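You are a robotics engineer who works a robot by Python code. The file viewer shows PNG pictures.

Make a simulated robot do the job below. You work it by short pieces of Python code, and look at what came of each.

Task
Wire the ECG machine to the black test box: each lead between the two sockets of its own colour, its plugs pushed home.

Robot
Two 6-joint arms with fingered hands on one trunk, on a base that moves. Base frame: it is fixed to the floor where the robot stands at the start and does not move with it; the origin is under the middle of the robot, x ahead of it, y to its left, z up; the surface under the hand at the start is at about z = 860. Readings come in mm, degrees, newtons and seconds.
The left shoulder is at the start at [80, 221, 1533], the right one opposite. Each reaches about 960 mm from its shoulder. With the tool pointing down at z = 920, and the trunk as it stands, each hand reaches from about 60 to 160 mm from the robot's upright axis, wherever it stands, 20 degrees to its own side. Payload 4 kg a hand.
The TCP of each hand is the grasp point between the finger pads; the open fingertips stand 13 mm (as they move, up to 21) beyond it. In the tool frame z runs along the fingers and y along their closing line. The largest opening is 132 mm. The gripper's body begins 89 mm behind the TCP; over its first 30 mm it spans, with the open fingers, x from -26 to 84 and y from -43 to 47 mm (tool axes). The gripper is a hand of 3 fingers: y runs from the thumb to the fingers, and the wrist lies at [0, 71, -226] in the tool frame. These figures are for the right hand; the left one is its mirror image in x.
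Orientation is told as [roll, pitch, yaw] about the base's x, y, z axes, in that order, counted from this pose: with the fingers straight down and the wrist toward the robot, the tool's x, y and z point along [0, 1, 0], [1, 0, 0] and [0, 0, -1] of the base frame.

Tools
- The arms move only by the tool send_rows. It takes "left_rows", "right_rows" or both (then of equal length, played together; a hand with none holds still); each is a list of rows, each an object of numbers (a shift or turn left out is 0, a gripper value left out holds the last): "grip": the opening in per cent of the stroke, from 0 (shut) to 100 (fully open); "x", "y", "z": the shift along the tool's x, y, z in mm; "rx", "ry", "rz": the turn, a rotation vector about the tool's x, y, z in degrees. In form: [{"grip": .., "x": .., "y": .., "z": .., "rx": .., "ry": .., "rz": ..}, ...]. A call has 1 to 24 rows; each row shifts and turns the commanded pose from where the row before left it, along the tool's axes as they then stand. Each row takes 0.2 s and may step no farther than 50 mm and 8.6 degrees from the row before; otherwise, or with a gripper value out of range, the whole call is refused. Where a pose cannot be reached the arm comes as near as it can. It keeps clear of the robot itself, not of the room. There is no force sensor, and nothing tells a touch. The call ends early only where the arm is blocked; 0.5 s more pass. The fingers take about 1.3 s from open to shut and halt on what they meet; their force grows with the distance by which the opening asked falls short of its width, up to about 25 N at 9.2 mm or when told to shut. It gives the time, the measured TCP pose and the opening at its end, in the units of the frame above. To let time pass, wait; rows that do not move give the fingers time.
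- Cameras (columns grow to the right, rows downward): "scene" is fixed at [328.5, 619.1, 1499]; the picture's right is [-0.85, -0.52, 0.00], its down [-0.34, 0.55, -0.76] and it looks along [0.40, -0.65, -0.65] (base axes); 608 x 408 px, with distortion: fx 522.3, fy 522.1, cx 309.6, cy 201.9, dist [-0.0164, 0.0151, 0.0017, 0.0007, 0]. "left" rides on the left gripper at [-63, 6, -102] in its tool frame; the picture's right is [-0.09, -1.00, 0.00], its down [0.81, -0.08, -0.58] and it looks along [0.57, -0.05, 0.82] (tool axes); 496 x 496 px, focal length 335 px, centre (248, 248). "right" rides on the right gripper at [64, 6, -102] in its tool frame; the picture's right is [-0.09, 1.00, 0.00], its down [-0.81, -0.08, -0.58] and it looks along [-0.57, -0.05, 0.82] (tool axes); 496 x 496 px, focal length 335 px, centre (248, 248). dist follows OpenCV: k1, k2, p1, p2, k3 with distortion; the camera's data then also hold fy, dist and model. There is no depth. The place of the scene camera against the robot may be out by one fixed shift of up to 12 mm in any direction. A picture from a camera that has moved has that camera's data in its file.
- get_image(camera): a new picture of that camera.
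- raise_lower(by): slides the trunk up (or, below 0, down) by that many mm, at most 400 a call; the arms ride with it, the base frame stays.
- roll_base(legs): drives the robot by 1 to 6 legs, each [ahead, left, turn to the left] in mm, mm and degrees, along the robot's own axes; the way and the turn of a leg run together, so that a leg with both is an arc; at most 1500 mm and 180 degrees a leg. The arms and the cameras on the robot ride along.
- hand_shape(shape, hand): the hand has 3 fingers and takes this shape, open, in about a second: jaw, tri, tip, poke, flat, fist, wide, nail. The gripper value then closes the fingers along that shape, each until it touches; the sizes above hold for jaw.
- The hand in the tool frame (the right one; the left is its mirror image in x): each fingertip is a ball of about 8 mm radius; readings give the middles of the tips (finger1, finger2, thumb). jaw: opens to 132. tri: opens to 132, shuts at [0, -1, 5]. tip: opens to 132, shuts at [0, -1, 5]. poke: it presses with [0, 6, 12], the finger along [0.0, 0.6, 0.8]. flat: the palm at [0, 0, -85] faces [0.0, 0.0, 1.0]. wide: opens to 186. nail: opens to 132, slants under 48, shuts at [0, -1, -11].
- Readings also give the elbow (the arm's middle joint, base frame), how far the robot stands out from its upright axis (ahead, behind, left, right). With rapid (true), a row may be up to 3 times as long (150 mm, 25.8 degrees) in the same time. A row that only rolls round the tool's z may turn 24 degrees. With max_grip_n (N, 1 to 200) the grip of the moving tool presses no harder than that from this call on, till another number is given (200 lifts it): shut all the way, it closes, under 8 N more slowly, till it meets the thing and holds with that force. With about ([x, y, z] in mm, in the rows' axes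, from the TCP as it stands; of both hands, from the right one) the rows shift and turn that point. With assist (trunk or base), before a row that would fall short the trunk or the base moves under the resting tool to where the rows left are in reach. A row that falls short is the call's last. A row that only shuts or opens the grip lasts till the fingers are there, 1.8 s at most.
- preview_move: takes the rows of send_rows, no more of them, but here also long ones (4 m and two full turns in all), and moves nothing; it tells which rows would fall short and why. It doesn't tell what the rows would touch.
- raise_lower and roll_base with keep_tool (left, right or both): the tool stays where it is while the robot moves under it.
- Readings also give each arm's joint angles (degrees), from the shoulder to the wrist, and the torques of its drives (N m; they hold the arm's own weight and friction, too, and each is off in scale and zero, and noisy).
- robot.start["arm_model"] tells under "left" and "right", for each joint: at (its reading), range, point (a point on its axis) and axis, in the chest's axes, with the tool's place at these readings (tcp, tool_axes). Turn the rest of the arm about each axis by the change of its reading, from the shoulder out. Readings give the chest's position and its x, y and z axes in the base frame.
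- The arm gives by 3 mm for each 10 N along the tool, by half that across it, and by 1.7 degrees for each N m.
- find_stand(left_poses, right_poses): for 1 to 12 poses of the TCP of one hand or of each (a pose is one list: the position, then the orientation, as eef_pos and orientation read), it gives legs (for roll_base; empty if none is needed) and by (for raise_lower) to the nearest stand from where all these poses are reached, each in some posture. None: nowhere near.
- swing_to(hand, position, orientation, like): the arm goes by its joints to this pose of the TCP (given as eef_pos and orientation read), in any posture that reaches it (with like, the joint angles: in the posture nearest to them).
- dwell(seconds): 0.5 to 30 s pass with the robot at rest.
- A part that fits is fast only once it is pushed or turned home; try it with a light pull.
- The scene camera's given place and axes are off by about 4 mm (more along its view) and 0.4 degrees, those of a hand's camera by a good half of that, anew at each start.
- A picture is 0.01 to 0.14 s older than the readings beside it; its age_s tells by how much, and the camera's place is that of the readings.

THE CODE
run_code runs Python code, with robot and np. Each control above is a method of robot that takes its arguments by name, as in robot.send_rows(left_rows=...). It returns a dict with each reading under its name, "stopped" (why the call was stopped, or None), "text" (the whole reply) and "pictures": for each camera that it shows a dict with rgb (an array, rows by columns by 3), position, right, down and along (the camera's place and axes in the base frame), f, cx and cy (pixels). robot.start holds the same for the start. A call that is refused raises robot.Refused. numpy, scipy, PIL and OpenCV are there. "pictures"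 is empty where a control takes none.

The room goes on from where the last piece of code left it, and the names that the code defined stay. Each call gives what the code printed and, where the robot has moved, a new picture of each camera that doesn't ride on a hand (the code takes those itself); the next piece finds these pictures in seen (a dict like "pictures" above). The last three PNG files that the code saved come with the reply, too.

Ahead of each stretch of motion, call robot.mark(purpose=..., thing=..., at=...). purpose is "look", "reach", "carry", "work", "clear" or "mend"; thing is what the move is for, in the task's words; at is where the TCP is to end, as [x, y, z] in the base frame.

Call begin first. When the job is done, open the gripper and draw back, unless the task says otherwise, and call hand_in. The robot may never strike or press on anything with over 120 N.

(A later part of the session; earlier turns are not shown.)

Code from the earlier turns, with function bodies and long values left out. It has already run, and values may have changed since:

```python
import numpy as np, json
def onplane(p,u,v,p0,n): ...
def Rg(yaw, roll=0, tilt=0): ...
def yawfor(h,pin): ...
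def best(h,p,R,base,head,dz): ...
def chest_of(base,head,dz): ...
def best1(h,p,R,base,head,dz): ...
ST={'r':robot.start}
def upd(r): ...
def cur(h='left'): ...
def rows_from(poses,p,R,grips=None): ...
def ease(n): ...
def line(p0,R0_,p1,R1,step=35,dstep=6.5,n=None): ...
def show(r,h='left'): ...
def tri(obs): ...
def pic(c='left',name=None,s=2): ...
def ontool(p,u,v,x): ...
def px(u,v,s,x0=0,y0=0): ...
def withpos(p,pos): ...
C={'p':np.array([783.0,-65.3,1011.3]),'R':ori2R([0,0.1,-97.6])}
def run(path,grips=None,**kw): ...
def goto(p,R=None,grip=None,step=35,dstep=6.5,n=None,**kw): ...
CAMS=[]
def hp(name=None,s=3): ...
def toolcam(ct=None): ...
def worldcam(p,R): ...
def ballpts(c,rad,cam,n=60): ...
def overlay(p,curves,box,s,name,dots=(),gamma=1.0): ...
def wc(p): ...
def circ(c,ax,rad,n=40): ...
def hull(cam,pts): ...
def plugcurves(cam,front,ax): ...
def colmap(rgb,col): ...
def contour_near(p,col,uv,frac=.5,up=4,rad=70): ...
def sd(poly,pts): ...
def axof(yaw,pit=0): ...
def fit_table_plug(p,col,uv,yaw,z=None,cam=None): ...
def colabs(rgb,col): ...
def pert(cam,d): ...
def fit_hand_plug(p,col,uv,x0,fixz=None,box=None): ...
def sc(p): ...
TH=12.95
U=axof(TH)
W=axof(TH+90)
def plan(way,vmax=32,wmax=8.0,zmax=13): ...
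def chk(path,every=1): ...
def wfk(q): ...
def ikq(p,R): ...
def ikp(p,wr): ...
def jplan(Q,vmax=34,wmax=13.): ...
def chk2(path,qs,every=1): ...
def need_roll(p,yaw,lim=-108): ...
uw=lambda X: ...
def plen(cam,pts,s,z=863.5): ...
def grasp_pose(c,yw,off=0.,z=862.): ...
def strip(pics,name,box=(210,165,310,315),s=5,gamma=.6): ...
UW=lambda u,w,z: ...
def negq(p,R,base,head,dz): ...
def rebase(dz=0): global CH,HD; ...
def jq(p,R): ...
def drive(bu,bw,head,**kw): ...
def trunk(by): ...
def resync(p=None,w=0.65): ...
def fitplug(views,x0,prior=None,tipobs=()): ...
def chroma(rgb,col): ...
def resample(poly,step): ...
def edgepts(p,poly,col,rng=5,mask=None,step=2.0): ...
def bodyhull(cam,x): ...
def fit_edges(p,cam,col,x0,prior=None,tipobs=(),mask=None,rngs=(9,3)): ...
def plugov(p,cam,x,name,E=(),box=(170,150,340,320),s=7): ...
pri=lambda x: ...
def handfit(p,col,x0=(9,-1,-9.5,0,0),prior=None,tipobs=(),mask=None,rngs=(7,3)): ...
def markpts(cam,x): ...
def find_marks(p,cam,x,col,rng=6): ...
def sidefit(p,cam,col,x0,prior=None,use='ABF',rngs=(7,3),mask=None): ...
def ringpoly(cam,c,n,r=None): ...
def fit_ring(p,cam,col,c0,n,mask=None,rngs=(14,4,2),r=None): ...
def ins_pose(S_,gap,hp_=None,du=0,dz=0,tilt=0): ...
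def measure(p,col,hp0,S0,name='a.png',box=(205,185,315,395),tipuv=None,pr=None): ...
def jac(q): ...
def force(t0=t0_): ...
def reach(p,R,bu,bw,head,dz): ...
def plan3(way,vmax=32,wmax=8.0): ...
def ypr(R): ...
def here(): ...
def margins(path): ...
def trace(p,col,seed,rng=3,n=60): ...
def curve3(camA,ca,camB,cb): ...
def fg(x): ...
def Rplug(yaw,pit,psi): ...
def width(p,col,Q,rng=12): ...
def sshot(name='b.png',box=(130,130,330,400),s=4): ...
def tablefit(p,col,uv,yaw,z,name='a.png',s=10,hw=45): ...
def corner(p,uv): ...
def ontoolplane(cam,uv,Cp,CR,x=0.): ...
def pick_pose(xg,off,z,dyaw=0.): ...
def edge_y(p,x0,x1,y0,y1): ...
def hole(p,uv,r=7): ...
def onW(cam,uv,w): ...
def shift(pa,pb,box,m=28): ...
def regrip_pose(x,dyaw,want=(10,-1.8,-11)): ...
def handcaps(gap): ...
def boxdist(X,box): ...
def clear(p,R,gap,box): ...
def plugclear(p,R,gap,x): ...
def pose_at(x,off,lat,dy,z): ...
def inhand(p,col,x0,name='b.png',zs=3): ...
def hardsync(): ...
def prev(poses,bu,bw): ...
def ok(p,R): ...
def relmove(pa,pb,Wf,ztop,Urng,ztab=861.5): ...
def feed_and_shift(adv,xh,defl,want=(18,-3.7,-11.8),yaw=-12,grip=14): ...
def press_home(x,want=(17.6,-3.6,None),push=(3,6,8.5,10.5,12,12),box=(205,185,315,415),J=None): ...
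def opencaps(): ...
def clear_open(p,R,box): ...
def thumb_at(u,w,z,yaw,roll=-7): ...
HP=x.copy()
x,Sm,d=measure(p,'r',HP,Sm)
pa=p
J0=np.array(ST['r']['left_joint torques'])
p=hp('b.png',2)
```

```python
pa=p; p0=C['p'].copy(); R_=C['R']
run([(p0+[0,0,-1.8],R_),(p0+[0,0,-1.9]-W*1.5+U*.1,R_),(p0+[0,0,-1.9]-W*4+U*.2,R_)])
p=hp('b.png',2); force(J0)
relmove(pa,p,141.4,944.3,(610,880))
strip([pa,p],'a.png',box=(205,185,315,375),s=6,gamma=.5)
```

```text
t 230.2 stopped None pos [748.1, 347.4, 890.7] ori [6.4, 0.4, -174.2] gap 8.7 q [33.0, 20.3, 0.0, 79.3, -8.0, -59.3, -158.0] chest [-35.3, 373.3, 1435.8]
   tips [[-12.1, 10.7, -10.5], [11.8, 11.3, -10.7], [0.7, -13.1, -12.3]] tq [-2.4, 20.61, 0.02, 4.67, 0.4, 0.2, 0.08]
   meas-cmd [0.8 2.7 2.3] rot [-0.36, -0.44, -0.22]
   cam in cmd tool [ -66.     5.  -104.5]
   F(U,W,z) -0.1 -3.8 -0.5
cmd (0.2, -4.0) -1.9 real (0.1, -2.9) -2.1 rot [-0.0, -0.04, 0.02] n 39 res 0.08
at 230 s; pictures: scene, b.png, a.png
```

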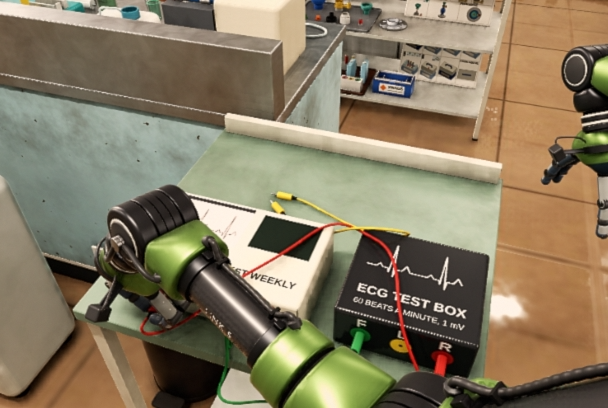

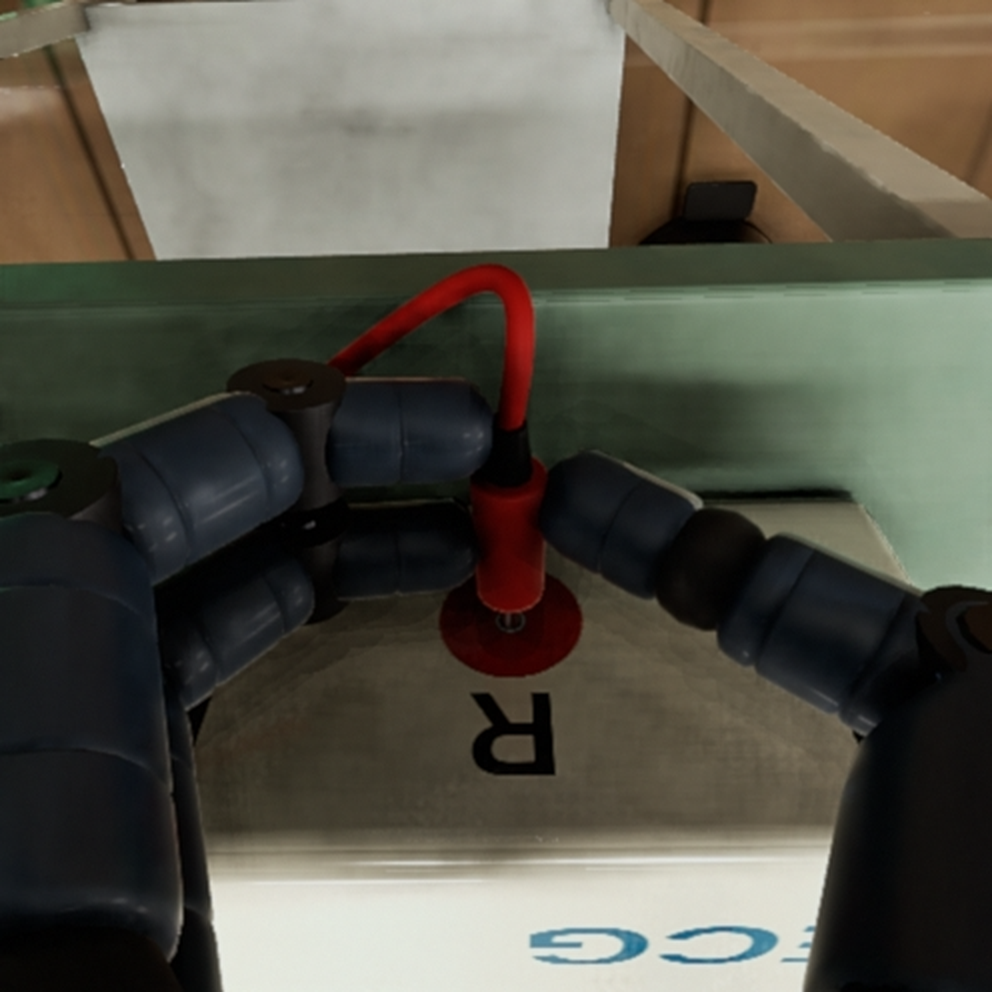

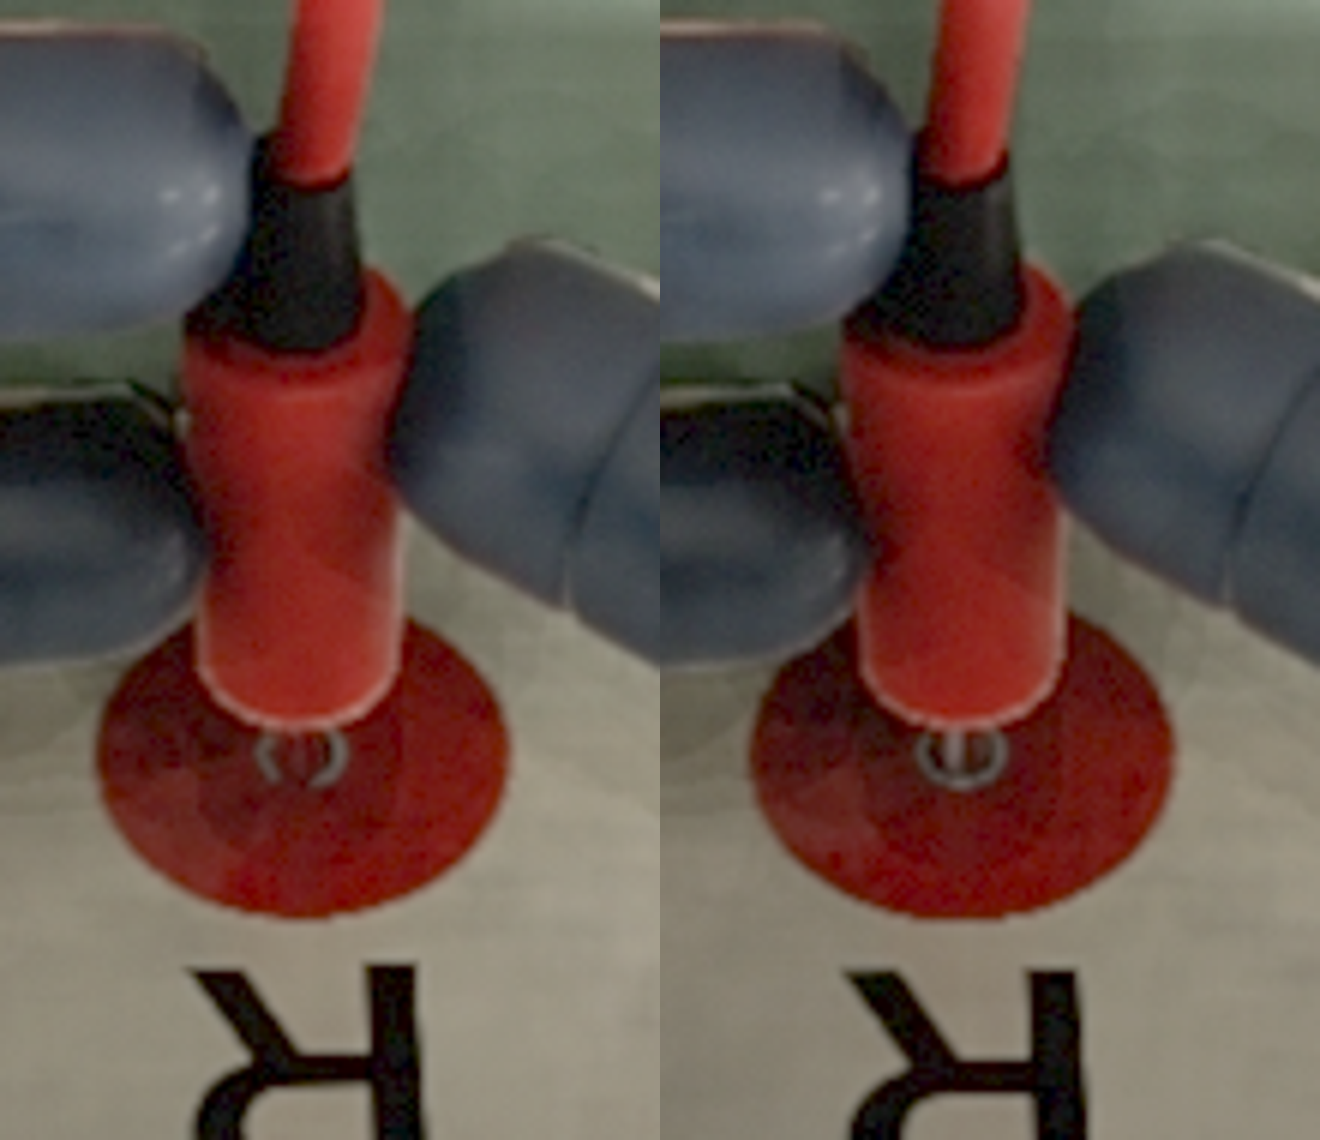

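```python
StR=UW(410,123,899)
for i,g in ((79,[8.9,-1.9,-9.9,-6.3,3.6]),(80,[8.9,-1.9,-9.9,-6.3,3.6]),(81,[8.9,-1.9,-9.9,-6.3,3.6]),(82,[18,-3.7,-11.8,-11,0]),(83,[18,-3.7,-11.8,-11,0]),(85,[18,-3.7,-11.8,-11,0]),(86,[18,-3.7,-11.8,-11,0])):
    print(i); 
    try: measure(CAMS[i],'r',np.array(g),StR,name='c.png')
    except Exception as e: print(e)
for i in (99,100):
    print(i); x,Sm2,d=measure(CAMS[i],'r',HP,Sm,name='a.png')
strip([CAMS[i] for i in (81,82,83,84,85,86)],'c.png',box=(215,200,300,400),s=4,gamma=.5)
```

```text
79
plug [ 7.  -1.7 -9.9 -6.   5.3] [-0.  0.] ring [ 37.4  -4.6 -11.3] 0.06 34 world (409.7, 123.6) 903.1 
 hole-tip: dU -0.3 dW -2.7 dz 3.9
80
plug [ 6.9 -1.5 -9.9 -4.6  4.5] [-0.  0.] ring [ 30.9  -5.1 -11.8] 0.06 38 world (410.9, 122.0) 902.8 
 hole-tip: dU 1.8 dW 3.5 dz 4.3
81
plug [ 7.8 -1.5 -9.9 -3.8 11.6] [-0.  0.] ring [ 27.7  -3.3 -11.8] 0.07 28 world (410.7, 120.8) 902.9 
 hole-tip: dU 0.8 dW 7.1 dz 7.8
82
plug [ 14.7  -3.6 -12.5 -12.    0.6] [ 0. -0.] ring [ 33.5  -7.3 -12.8] 0.14 32 world (411.5, 123.9) 902.2 
 hole-tip: dU -0.3 dW 8.8 dz 0.6
83
plug [ 17.9  -3.7 -11.8 -11.5  -3.7] [ 0. -0.] ring [ 36.4  -7.4 -12.8] 0.1 27 world (411.5, 123.4) 902.1 
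 hole-tip: dU -0.0 dW 9.1 dz -0.9
85
operands could not be broadcast together with shapes (0,) (2,) 
86
incompatible dimensions for cross product
(dimension must be 2 or 3)
99
plug [ 9.3 -1.6 -9.4 -6.1  6.4] [-0.  0.] ring [32.  -4.5 -6.8] 0.12 75 world (806.1, 141.0) 900.4 
 hole-tip: dU 0.6 dW 5.0 dz 0.1
100
plug [ 9.3 -1.7 -9.4 -6.9  6.3] [-0.  0.] ring [29.5 -4.2 -9.1] 0.13 74 world (806.3, 139.7) 900.5 
 hole-tip: dU 0.1 dW 7.7 dz 2.0
at 230 s; pictures: a.png
```

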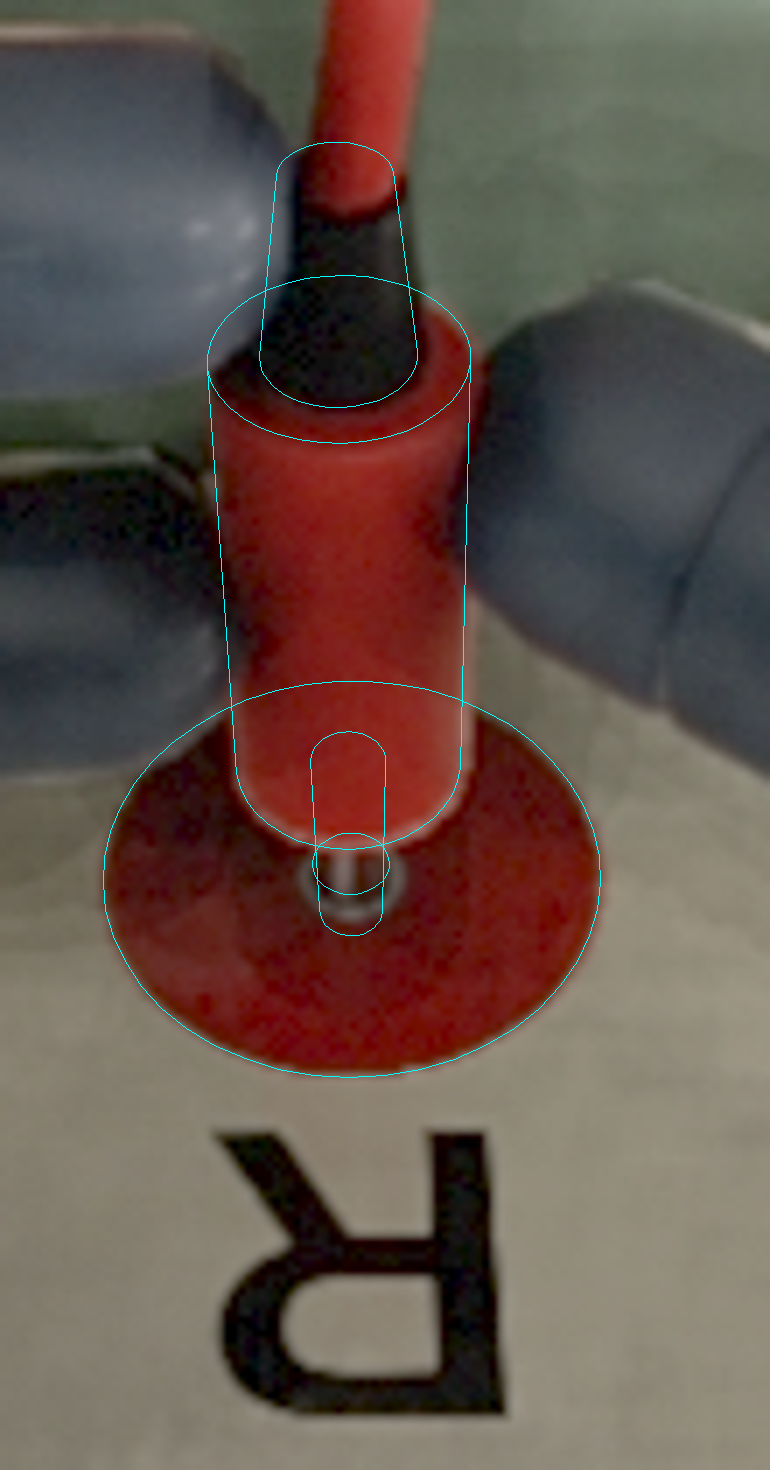

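```python
pa=p; p0=C['p'].copy(); R_=C['R']
run([(p0+[0,0,.3]-W*2.7,R_),(p0+[0,0,.4]-W*5.3,R_)])
p=hp('b.png',2); force(J0)
relmove(pa,p,141.4,944.3,(610,880))
x,Sm2,d=measure(p,'r',HP,Sm,name='c.png')
strip([pa,p],'a.png',box=(205,185,315,375),s=6,gamma=.5)
```

```text
t 230.9 stopped None pos [749.6, 342.4, 890.5] ori [6.2, 0.4, -174.2] gap 8.7 q [32.6, 20.7, 0.0, 78.7, -8.4, -59.2, -157.5] chest [-36.6, 373.6, 1436.2]
   tips [[-12.1, 10.7, -10.5], [11.8, 11.3, -10.7], [0.7, -13.1, -12.3]] tq [-2.96, 21.95, -0.79, 5.52, 0.67, 0.38, 0.26]
   meas-cmd [1.1 2.9 1.7] rot [-0.16, -0.42, -0.22]
   cam in cmd tool [ -68.2    6.3 -103.6]
   F(U,W,z) -0.3 -4.8 1.4
cmd (0.0, -5.3) 0.4 real (0.3, -4.2) 0.3 rot [-0.04, -0.01, -0.02] n 44 res 0.14
plug [ 8.6 -1.7 -9.5 -6.3  6.4] [-0.  0.] ring [25.3 -3.5 -9.3] 0.11 71 world (806.1, 138.7) 900.7 
 hole-tip: dU 0.1 dW 11.3 dz 1.7
at 231 s; pictures: scene, b.png, c.png, a.png
```

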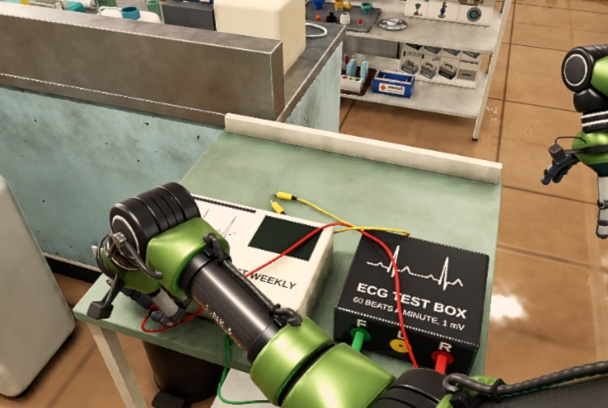

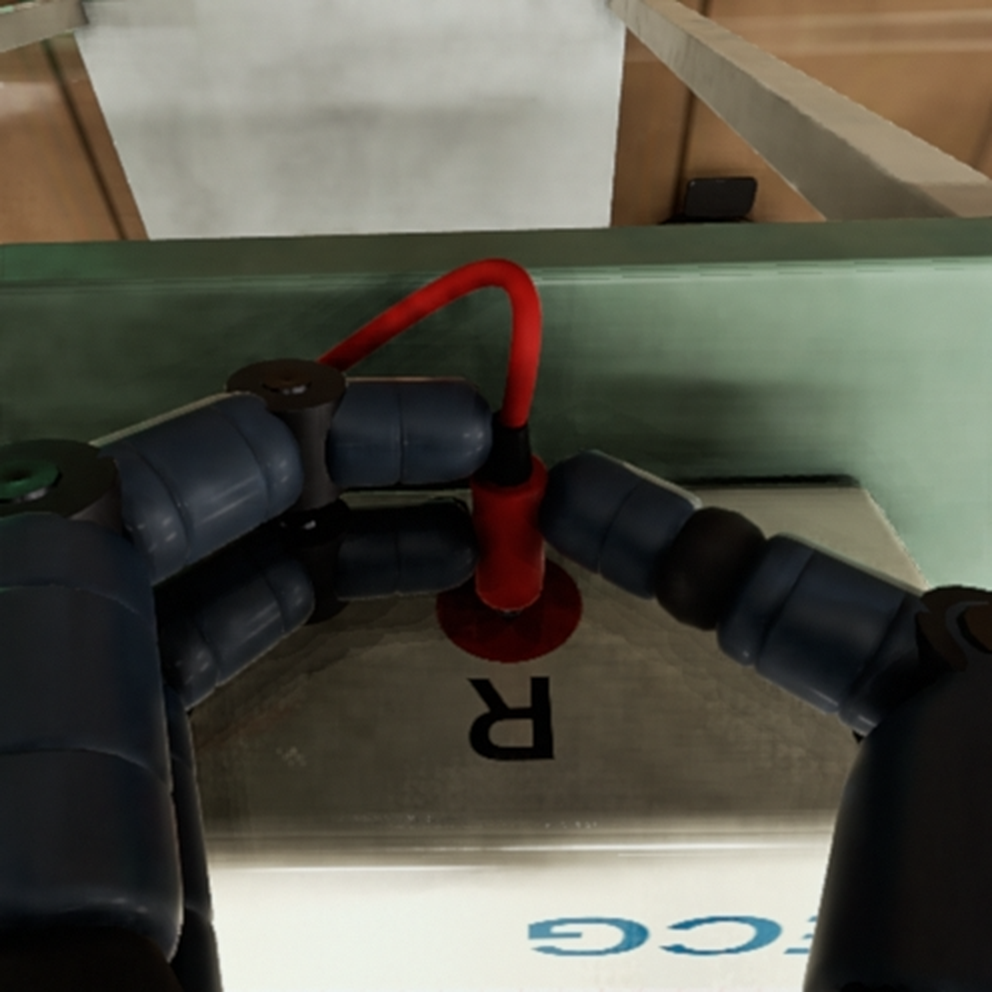

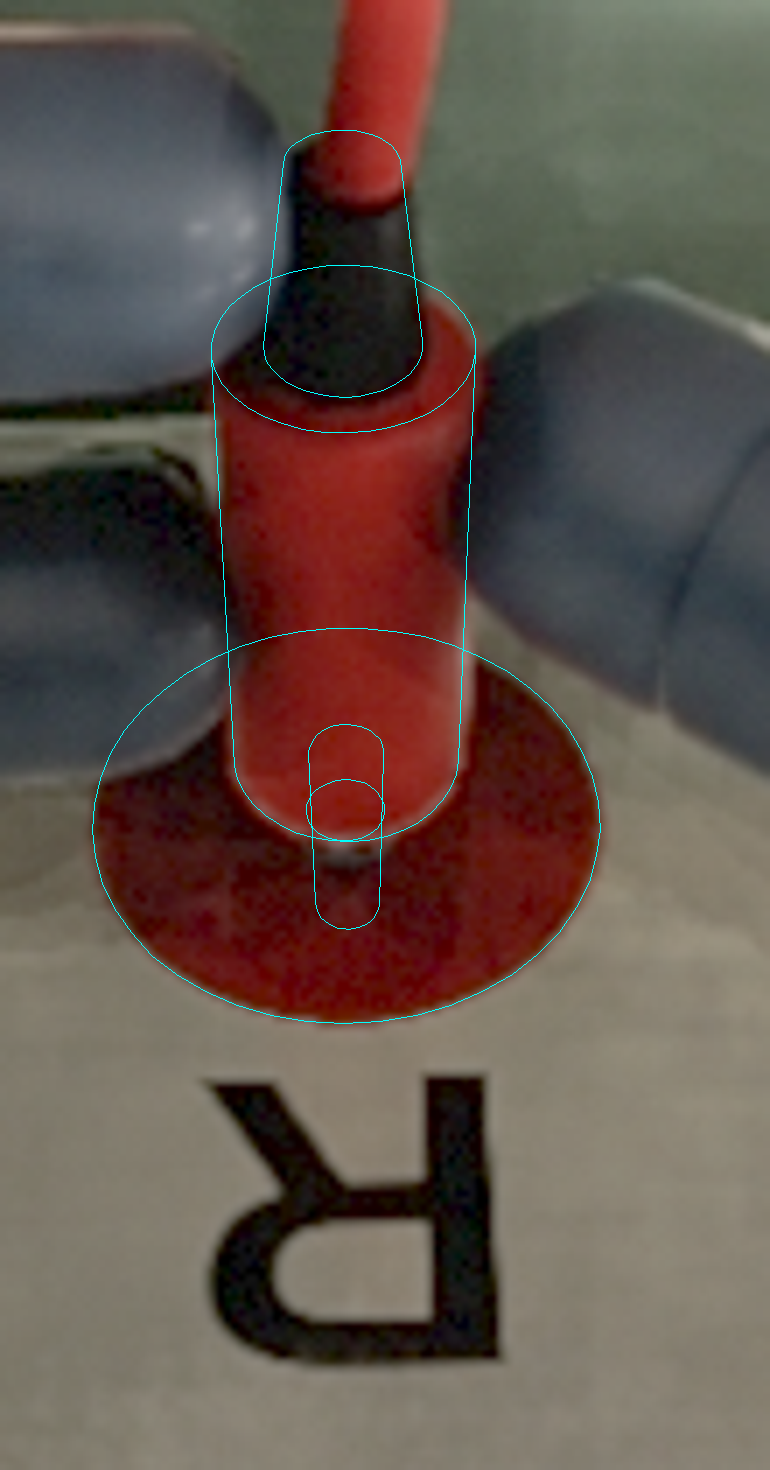

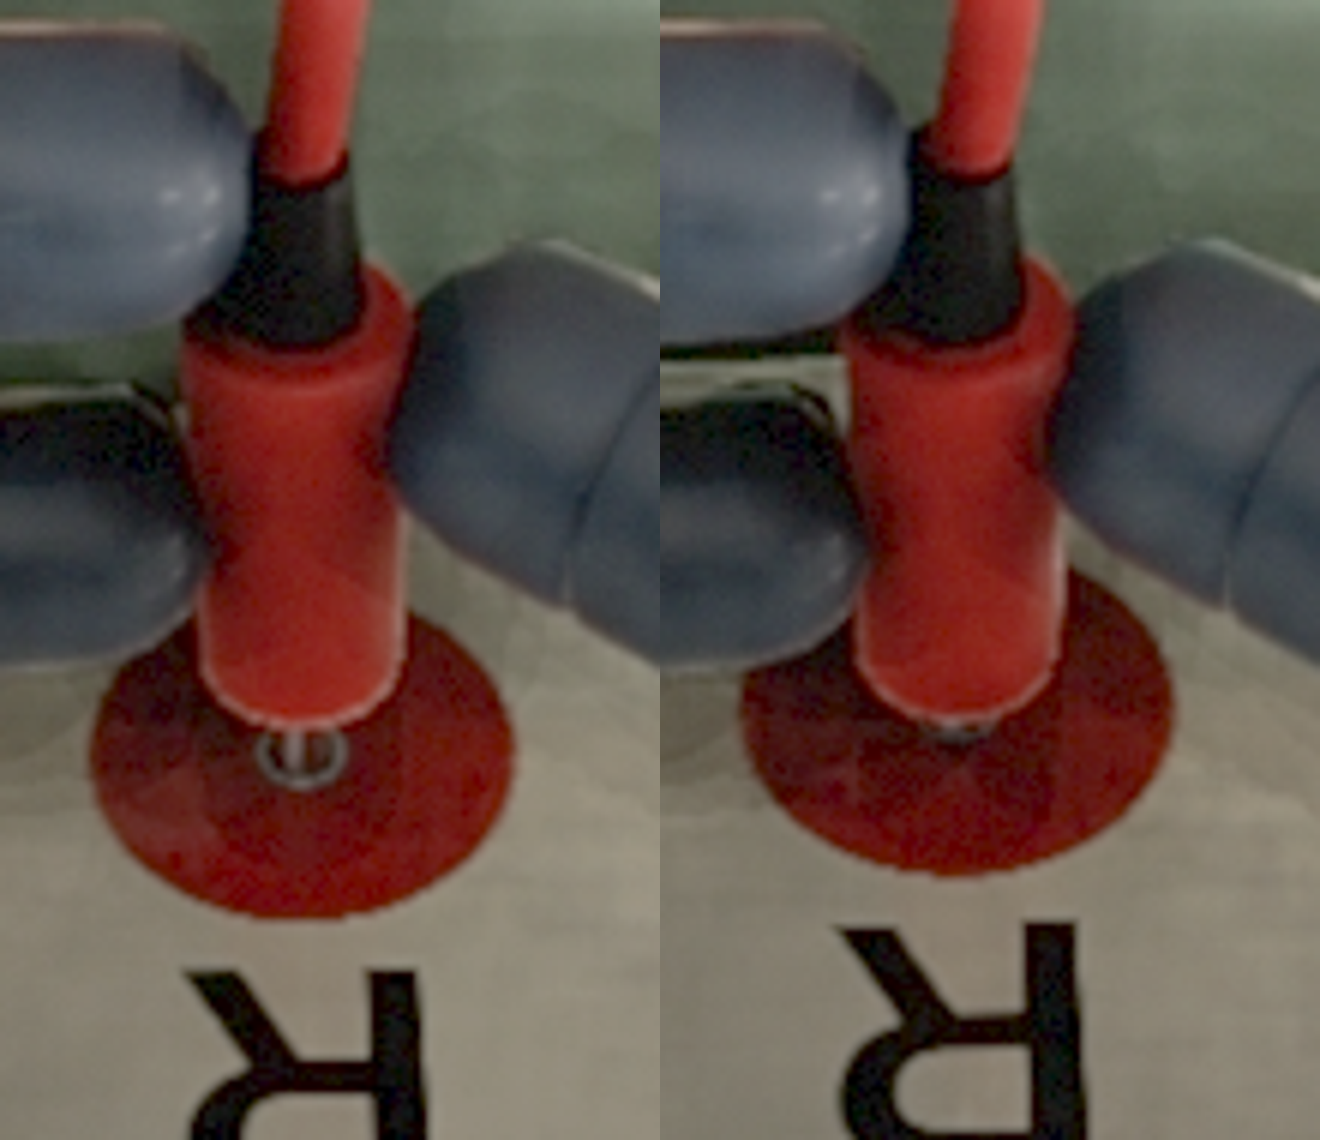

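```python
def shift_grip(xh,defl,want=(18,-3.7,-11.8),yaw=-12,grip=14):
    p1_,R_=C['p'].copy(),C['R']
    X=p1_+W*defl+R_@np.array(xh[:3]); Rn=Rg(TH-180+yaw); pn=X-Rn@np.array(want,float)
    path=[(p1_+W*defl*.6,R_),(p1_+W*defl,R_)]+line(p1_+W*defl,R_,pn,Rn,35,6.5,3)
    t_=robot.preview_move(left_rows=rows_from(path,C['p'],C['R'],None))['text']; assert 'fall short' not in t_,t_
    run(path,[grip]*len(path))
shift_grip([8.4,-1.8,-10.2],2.3)
p=hp('b.png',2); x,Sm2,d=measure(p,'r',np.array([18,-3.7,-11.8,-11,0.]),Sm,name='a.png')
```

```text
t 232.4 stopped None pos [748.5, 354.2, 889.5] ori [0.3, 0.5, -179.2] gap 18.2 q [32.0, 20.8, 0.0, 78.5, -10.3, -59.7, -163.9] chest [-35.1, 373.4, 1435.0]
   tips [[-11.7, 17.1, -11.3], [12.1, 16.6, -10.6], [-1.2, -18.6, -11.6]] tq [-0.06, 19.26, -0.25, 5.55, -0.06, 0.19, -0.1]
   meas-cmd [2.  1.6 1.5] rot [-0.29, -0.5, -0.15]
   cam in cmd tool [ -65.     6.5 -103.1]
plug [ 17.   -3.8 -11.8 -11.5  -0.6] [ 0. -0.] ring [ 34.2  -7.4 -13.2] 0.12 80 world (806.7, 141.4) 901.1 
 hole-tip: dU 0.1 dW 10.4 dz 1.1
at 232 s; pictures: scene, b.png, a.png
```

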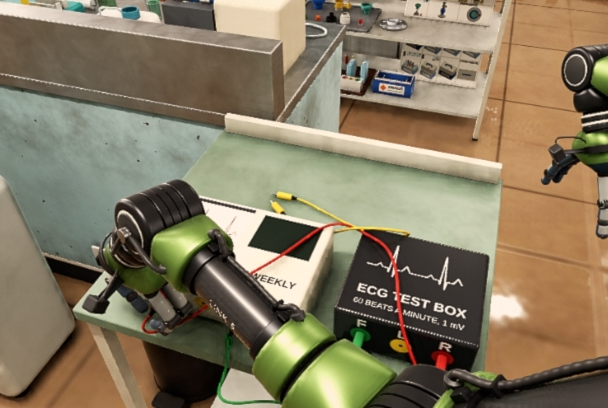

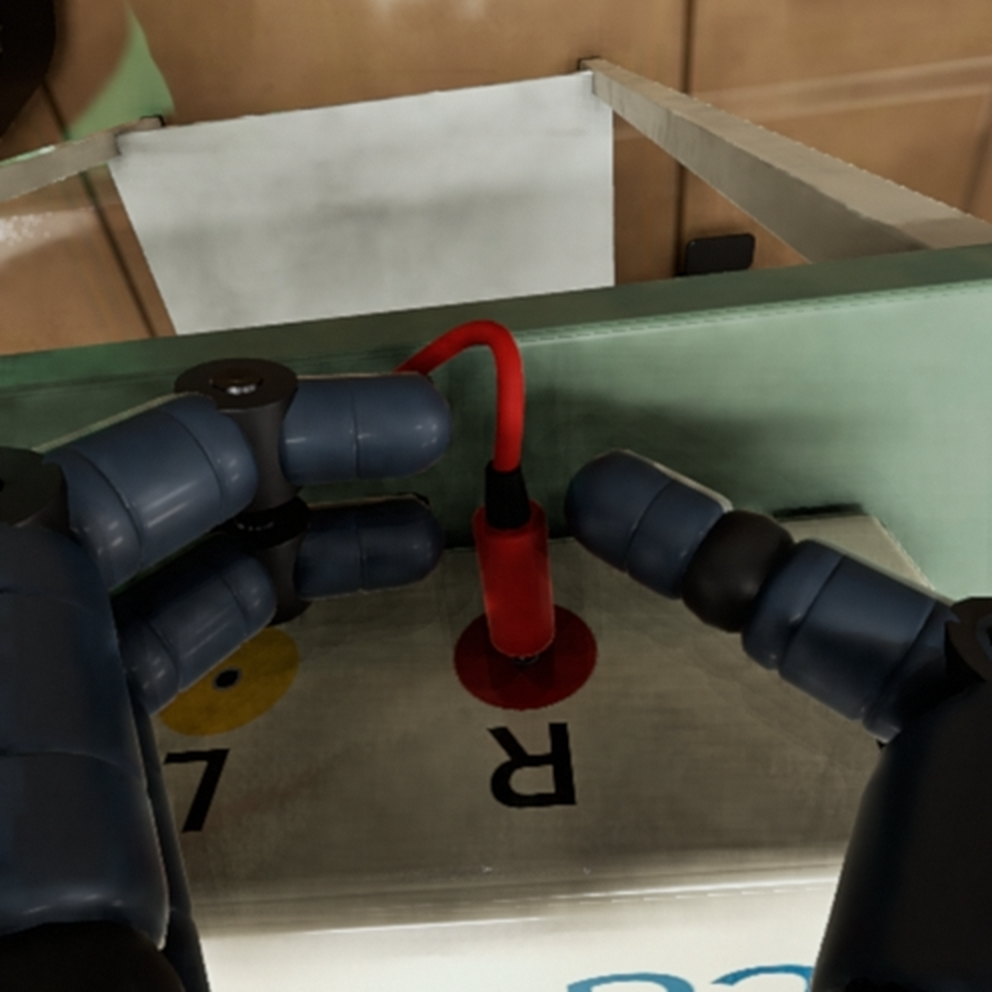

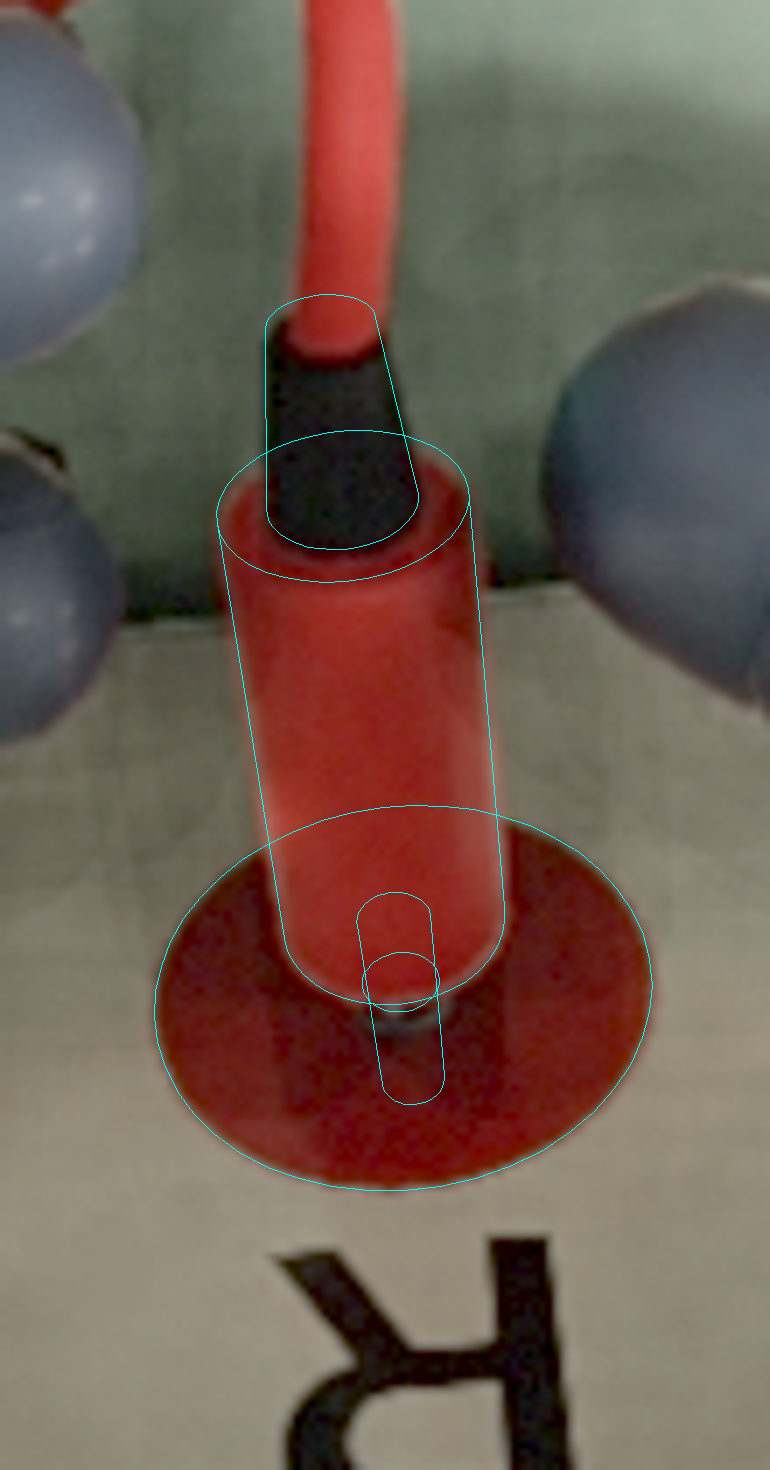

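```python
J0,b,c=press_home(x,push=(3,6,9,11.5,13.5,15,15))
relmove(b,c,141.4,944.3,(610,880))
```

```text
adjust (0.3, 0.6) 0.0
t 233.7 stopped None pos [748.6, 354.7, 889.4] ori [0.3, 0.6, -179.3] gap 4.5 q [32.0, 20.8, 0.0, 78.5, -10.3, -59.7, -163.8] chest [-35.1, 373.7, 1435.0]
   tips [[-12.0, 6.4, -9.7], [12.1, 11.9, -10.8], [0.6, -14.3, -12.2]] tq [-0.87, 20.71, -0.83, 5.48, 0.09, 0.14, -0.03]
   meas-cmd [1.9 1.4 1.4] rot [-0.29, -0.6, -0.25]
   cam in cmd tool [ -64.9    6.8 -102.9]
t 235.4 stopped None pos [752.3, 346.2, 889.2] ori [0.3, 0.6, -178.9] gap 3.0 q [31.0, 21.9, 0.0, 76.8, -11.3, -59.4, -162.2] chest [-37.4, 374.6, 1437.2]
   tips [[-11.8, 1.3, -12.2], [11.6, 9.7, -11.5], [0.6, -9.9, -13.9]] tq [-9.47, 22.9, -0.43, 6.77, 2.5, 0.83, 0.68]
   meas-cmd [2.2 7.6 1.2] rot [-0.29, -0.61, 0.15]
   cam in cmd tool [ -71.5    6.1 -101.2]
   F(U,W,z) -4.0 -14.9 2.5
cmd (-0.0, -15.0) 0.0 real (-0.7, -15.5) 0.5 rot [-0.0, 0.0, 0.0] n 8 res 1.69
at 235 s; pictures: scene, b.png, a.png
```

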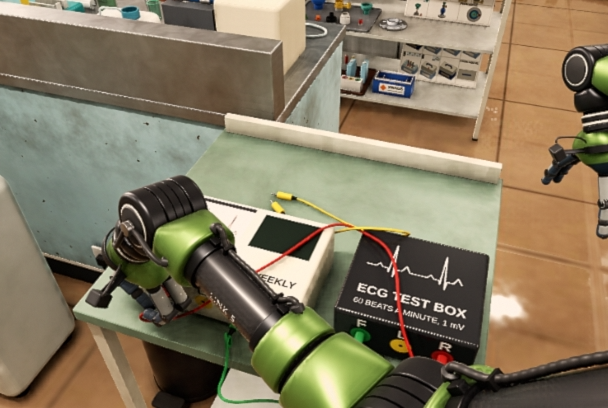

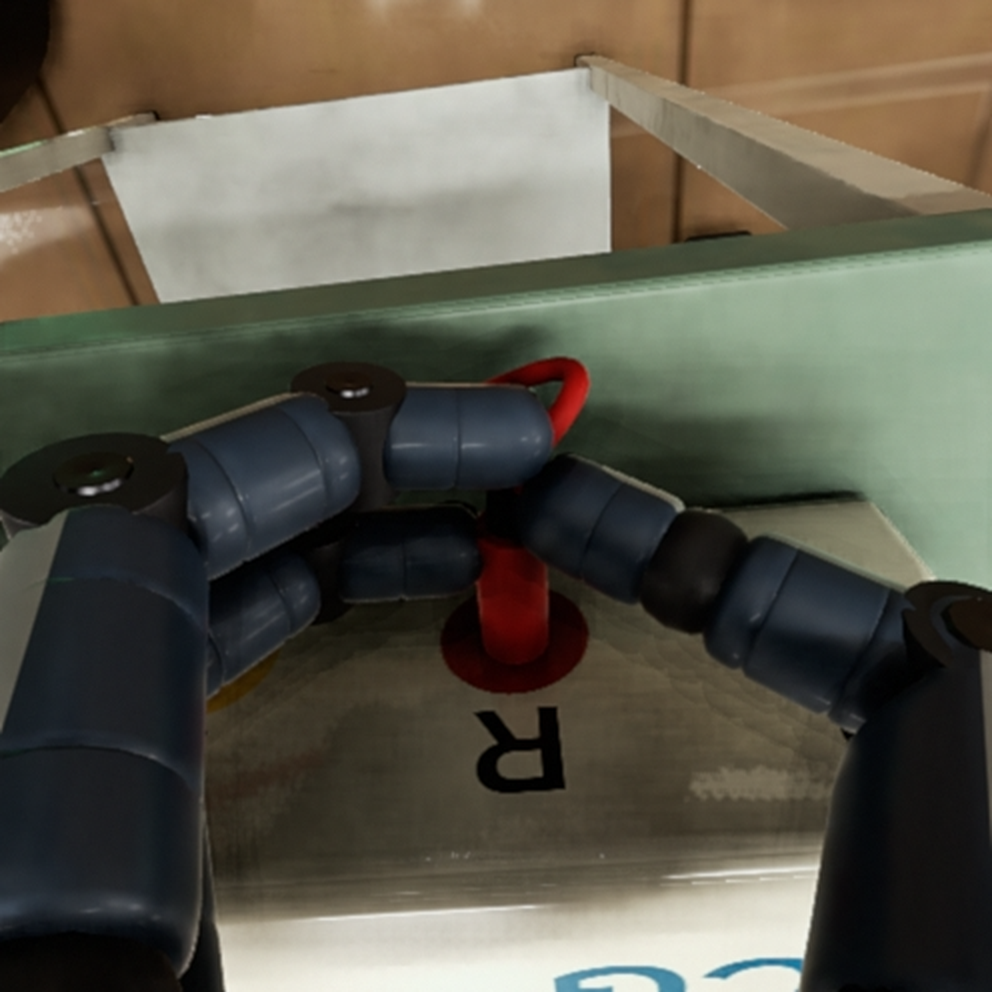

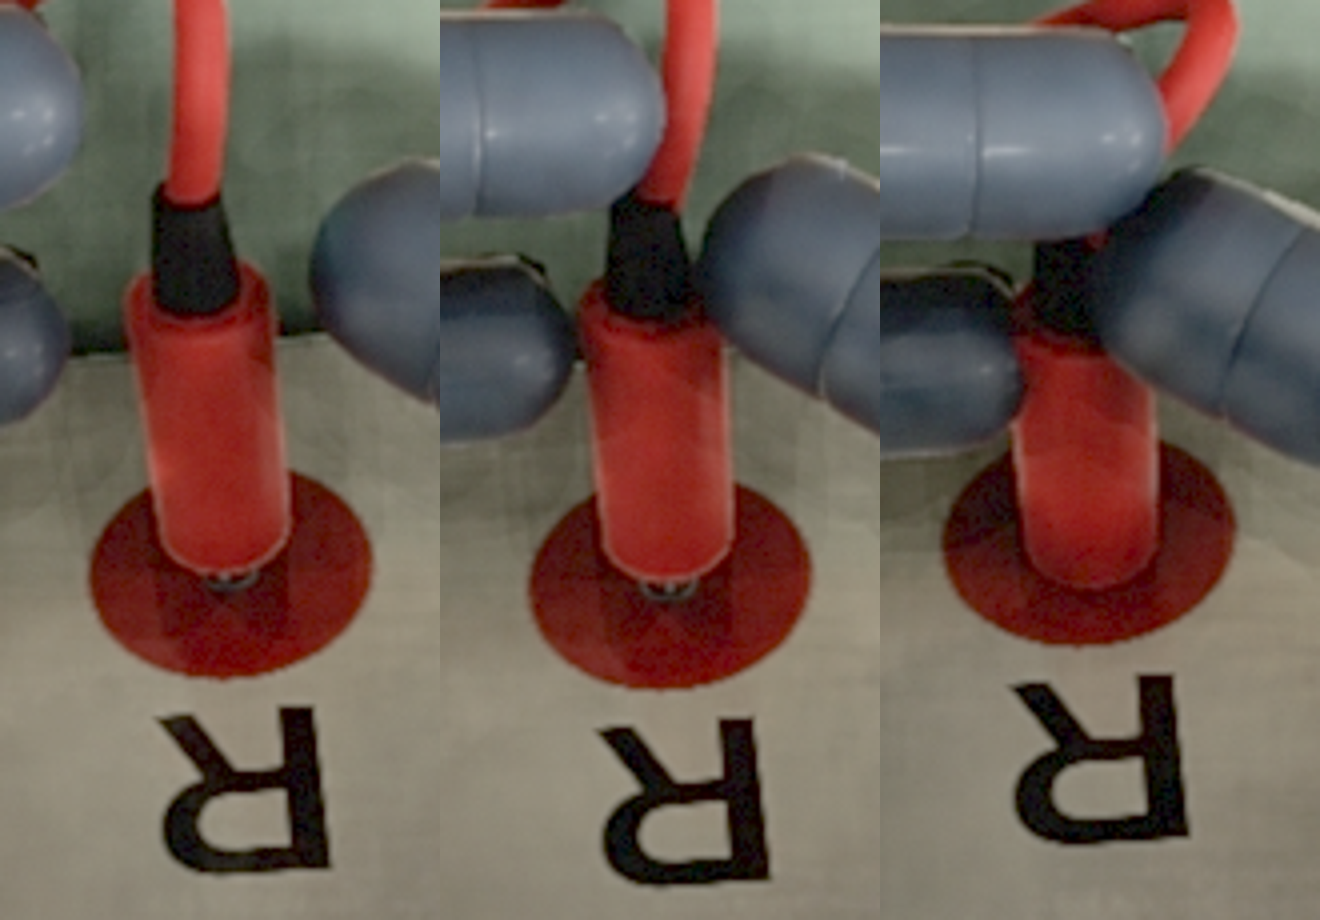

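```python
p0=C['p'].copy(); R_=C['R']
robot.mark(purpose='work',thing='light pull on the red plug at the ECG',at=[float(v) for v in p0+W*10])
run([(p0+W*d_,R_) for d_ in (4,7.5,10)])
d_=hp('b.png',2); force(J0)
strip([c,d_],'a.png',box=(205,185,315,415),s=5,gamma=.5)
```

```text
t 236.3 stopped None pos [751.1, 346.2, 889.3] ori [0.4, 0.6, -179.2] gap 2.6 q [31.5, 21.3, 0.0, 77.7, -10.6, -59.6, -163.0] chest [-36.0, 372.5, 1435.6]
   tips [[-11.8, 1.3, -12.2], [11.9, 8.8, -12.0], [0.6, -9.9, -13.9]] tq [2.44, 18.67, 0.47, 5.83, -0.47, -0.25, -0.32]
   meas-cmd [ 3.2 -2.2  1.3] rot [-0.39, -0.61, -0.15]
   cam in cmd tool [ -62.8    4.9 -102.5]
   F(U,W,z) -0.8 4.7 1.8
at 236 s; pictures: scene, b.png, a.png
```

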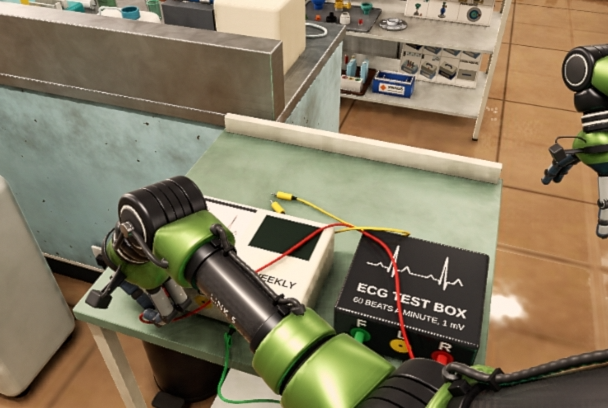

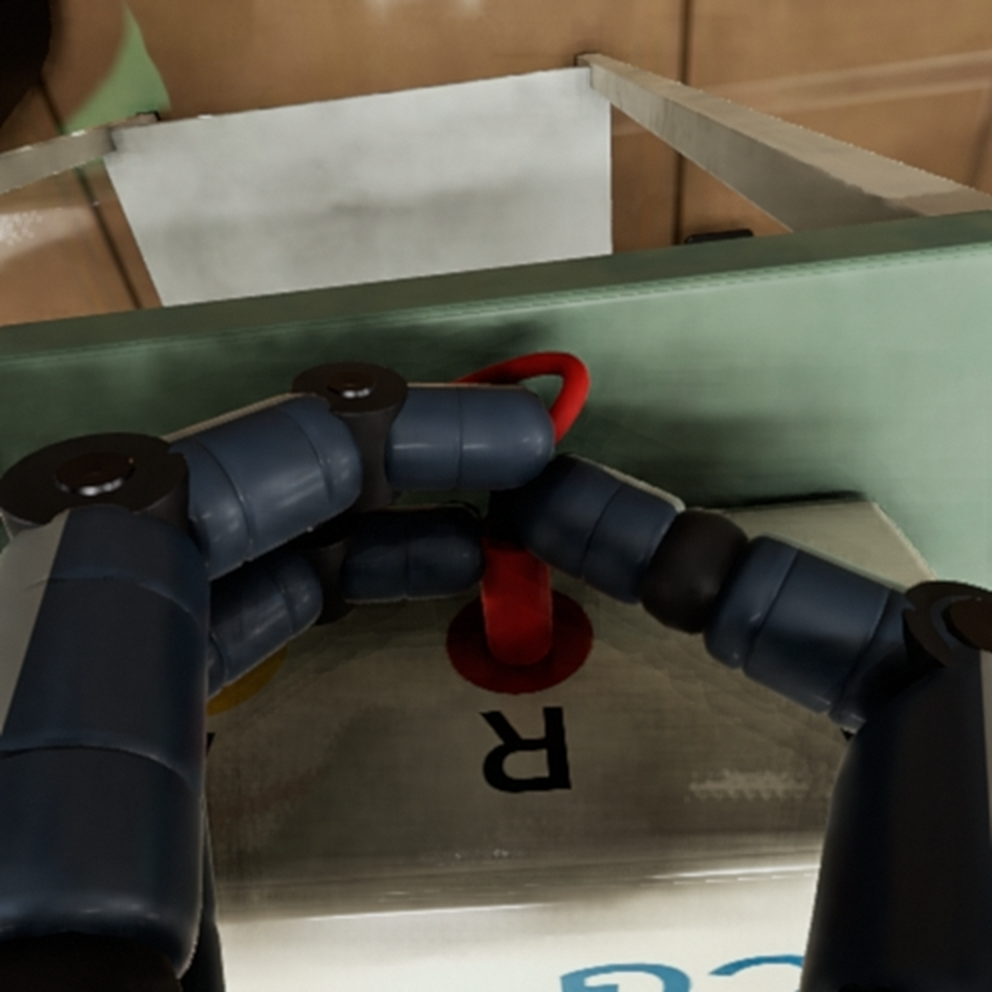

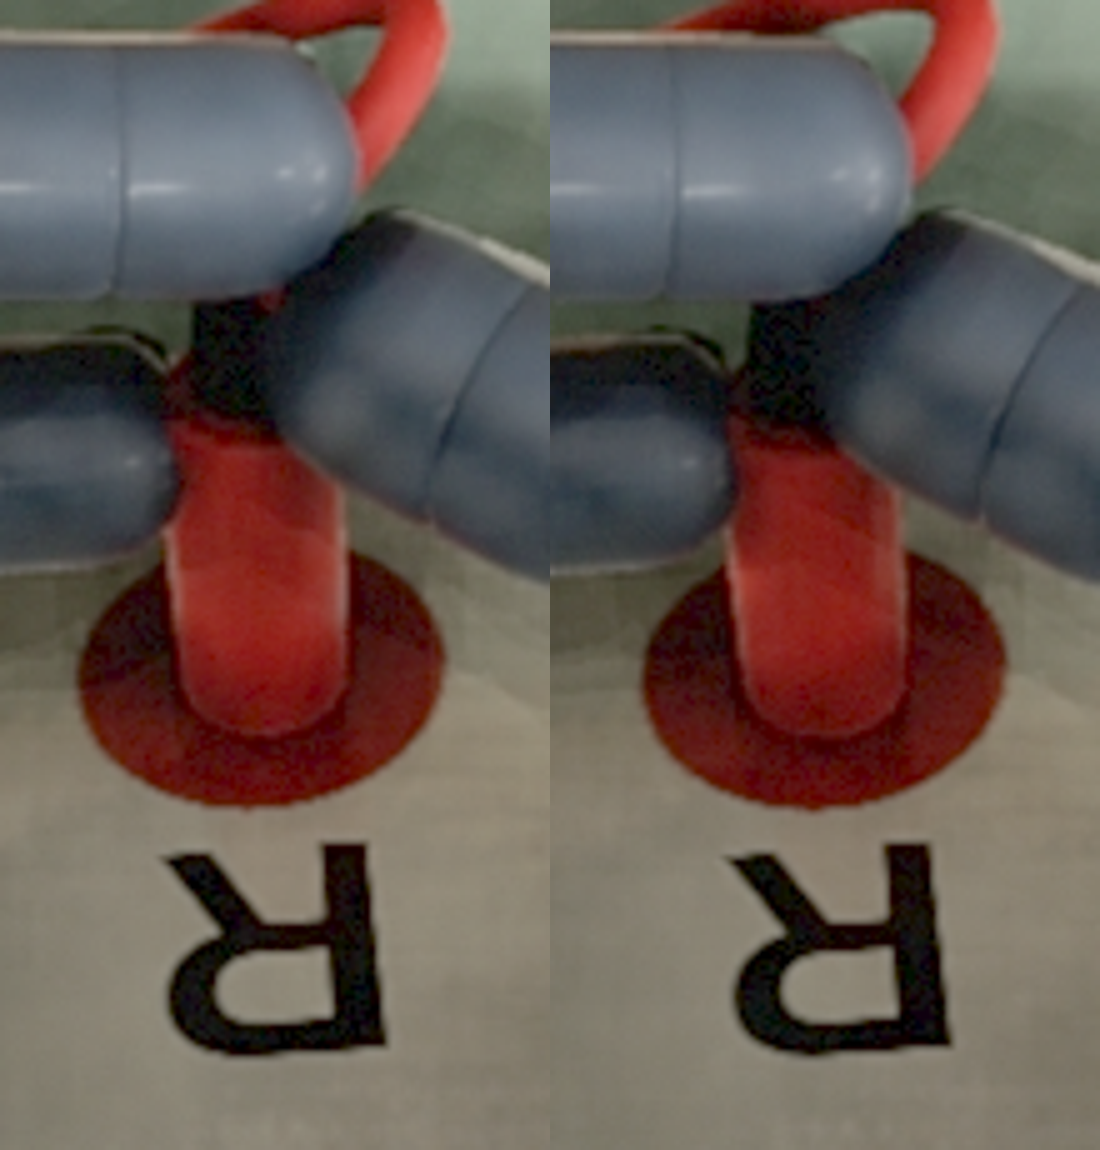

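```python
p0=C['p'].copy(); R_=C['R']; p1=p0-W*3
robot.mark(purpose='clear',thing='red lead plug at the ECG',at=[float(v) for v in p1+[0,0,125]])
path=[(p1,R_)]*3+[(p1+[0,0,z],R_) for z in (8,24,50,82,108,125)]
print(margins(path)); t_=robot.preview_move(left_rows=rows_from(path,C['p'],C['R'],None))['text']; assert 'fall short' not in t_,t_
run(path,[22]*len(path))
p=hp('a.png',2); q=sshot('b.png',box=(100,130,520,408),s=3); print(uw(C['p']),C['p'][2])
```

```text
[10.0, 10.0, 10.0, 9.0, 9.0, 8.0, 7.0, 6.0, 6.0]
t 238.6 stopped None pos [749.8, 345.9, 1014.5] ori [0.2, 0.7, -179.3] gap 29.4 q [31.3, 25.6, 0.0, 92.7, -9.5, -78.4, -166.6] chest [-35.5, 372.7, 1435.6]
   tips [[-11.8, 22.8, -9.7], [11.7, 22.6, -11.5], [0.0, -24.5, -12.4]] tq [0.2, 21.6, -0.31, 4.87, -0.15, 0.15, -0.01]
   meas-cmd [1.3 0.4 1.5] rot [-0.19, -0.7, -0.25]
   cam in cmd tool [ -66.3    5.7 -103.5]
(806.9, 168.9) 1012.9778823909821
at 239 s; pictures: scene, a.png, b.png
```

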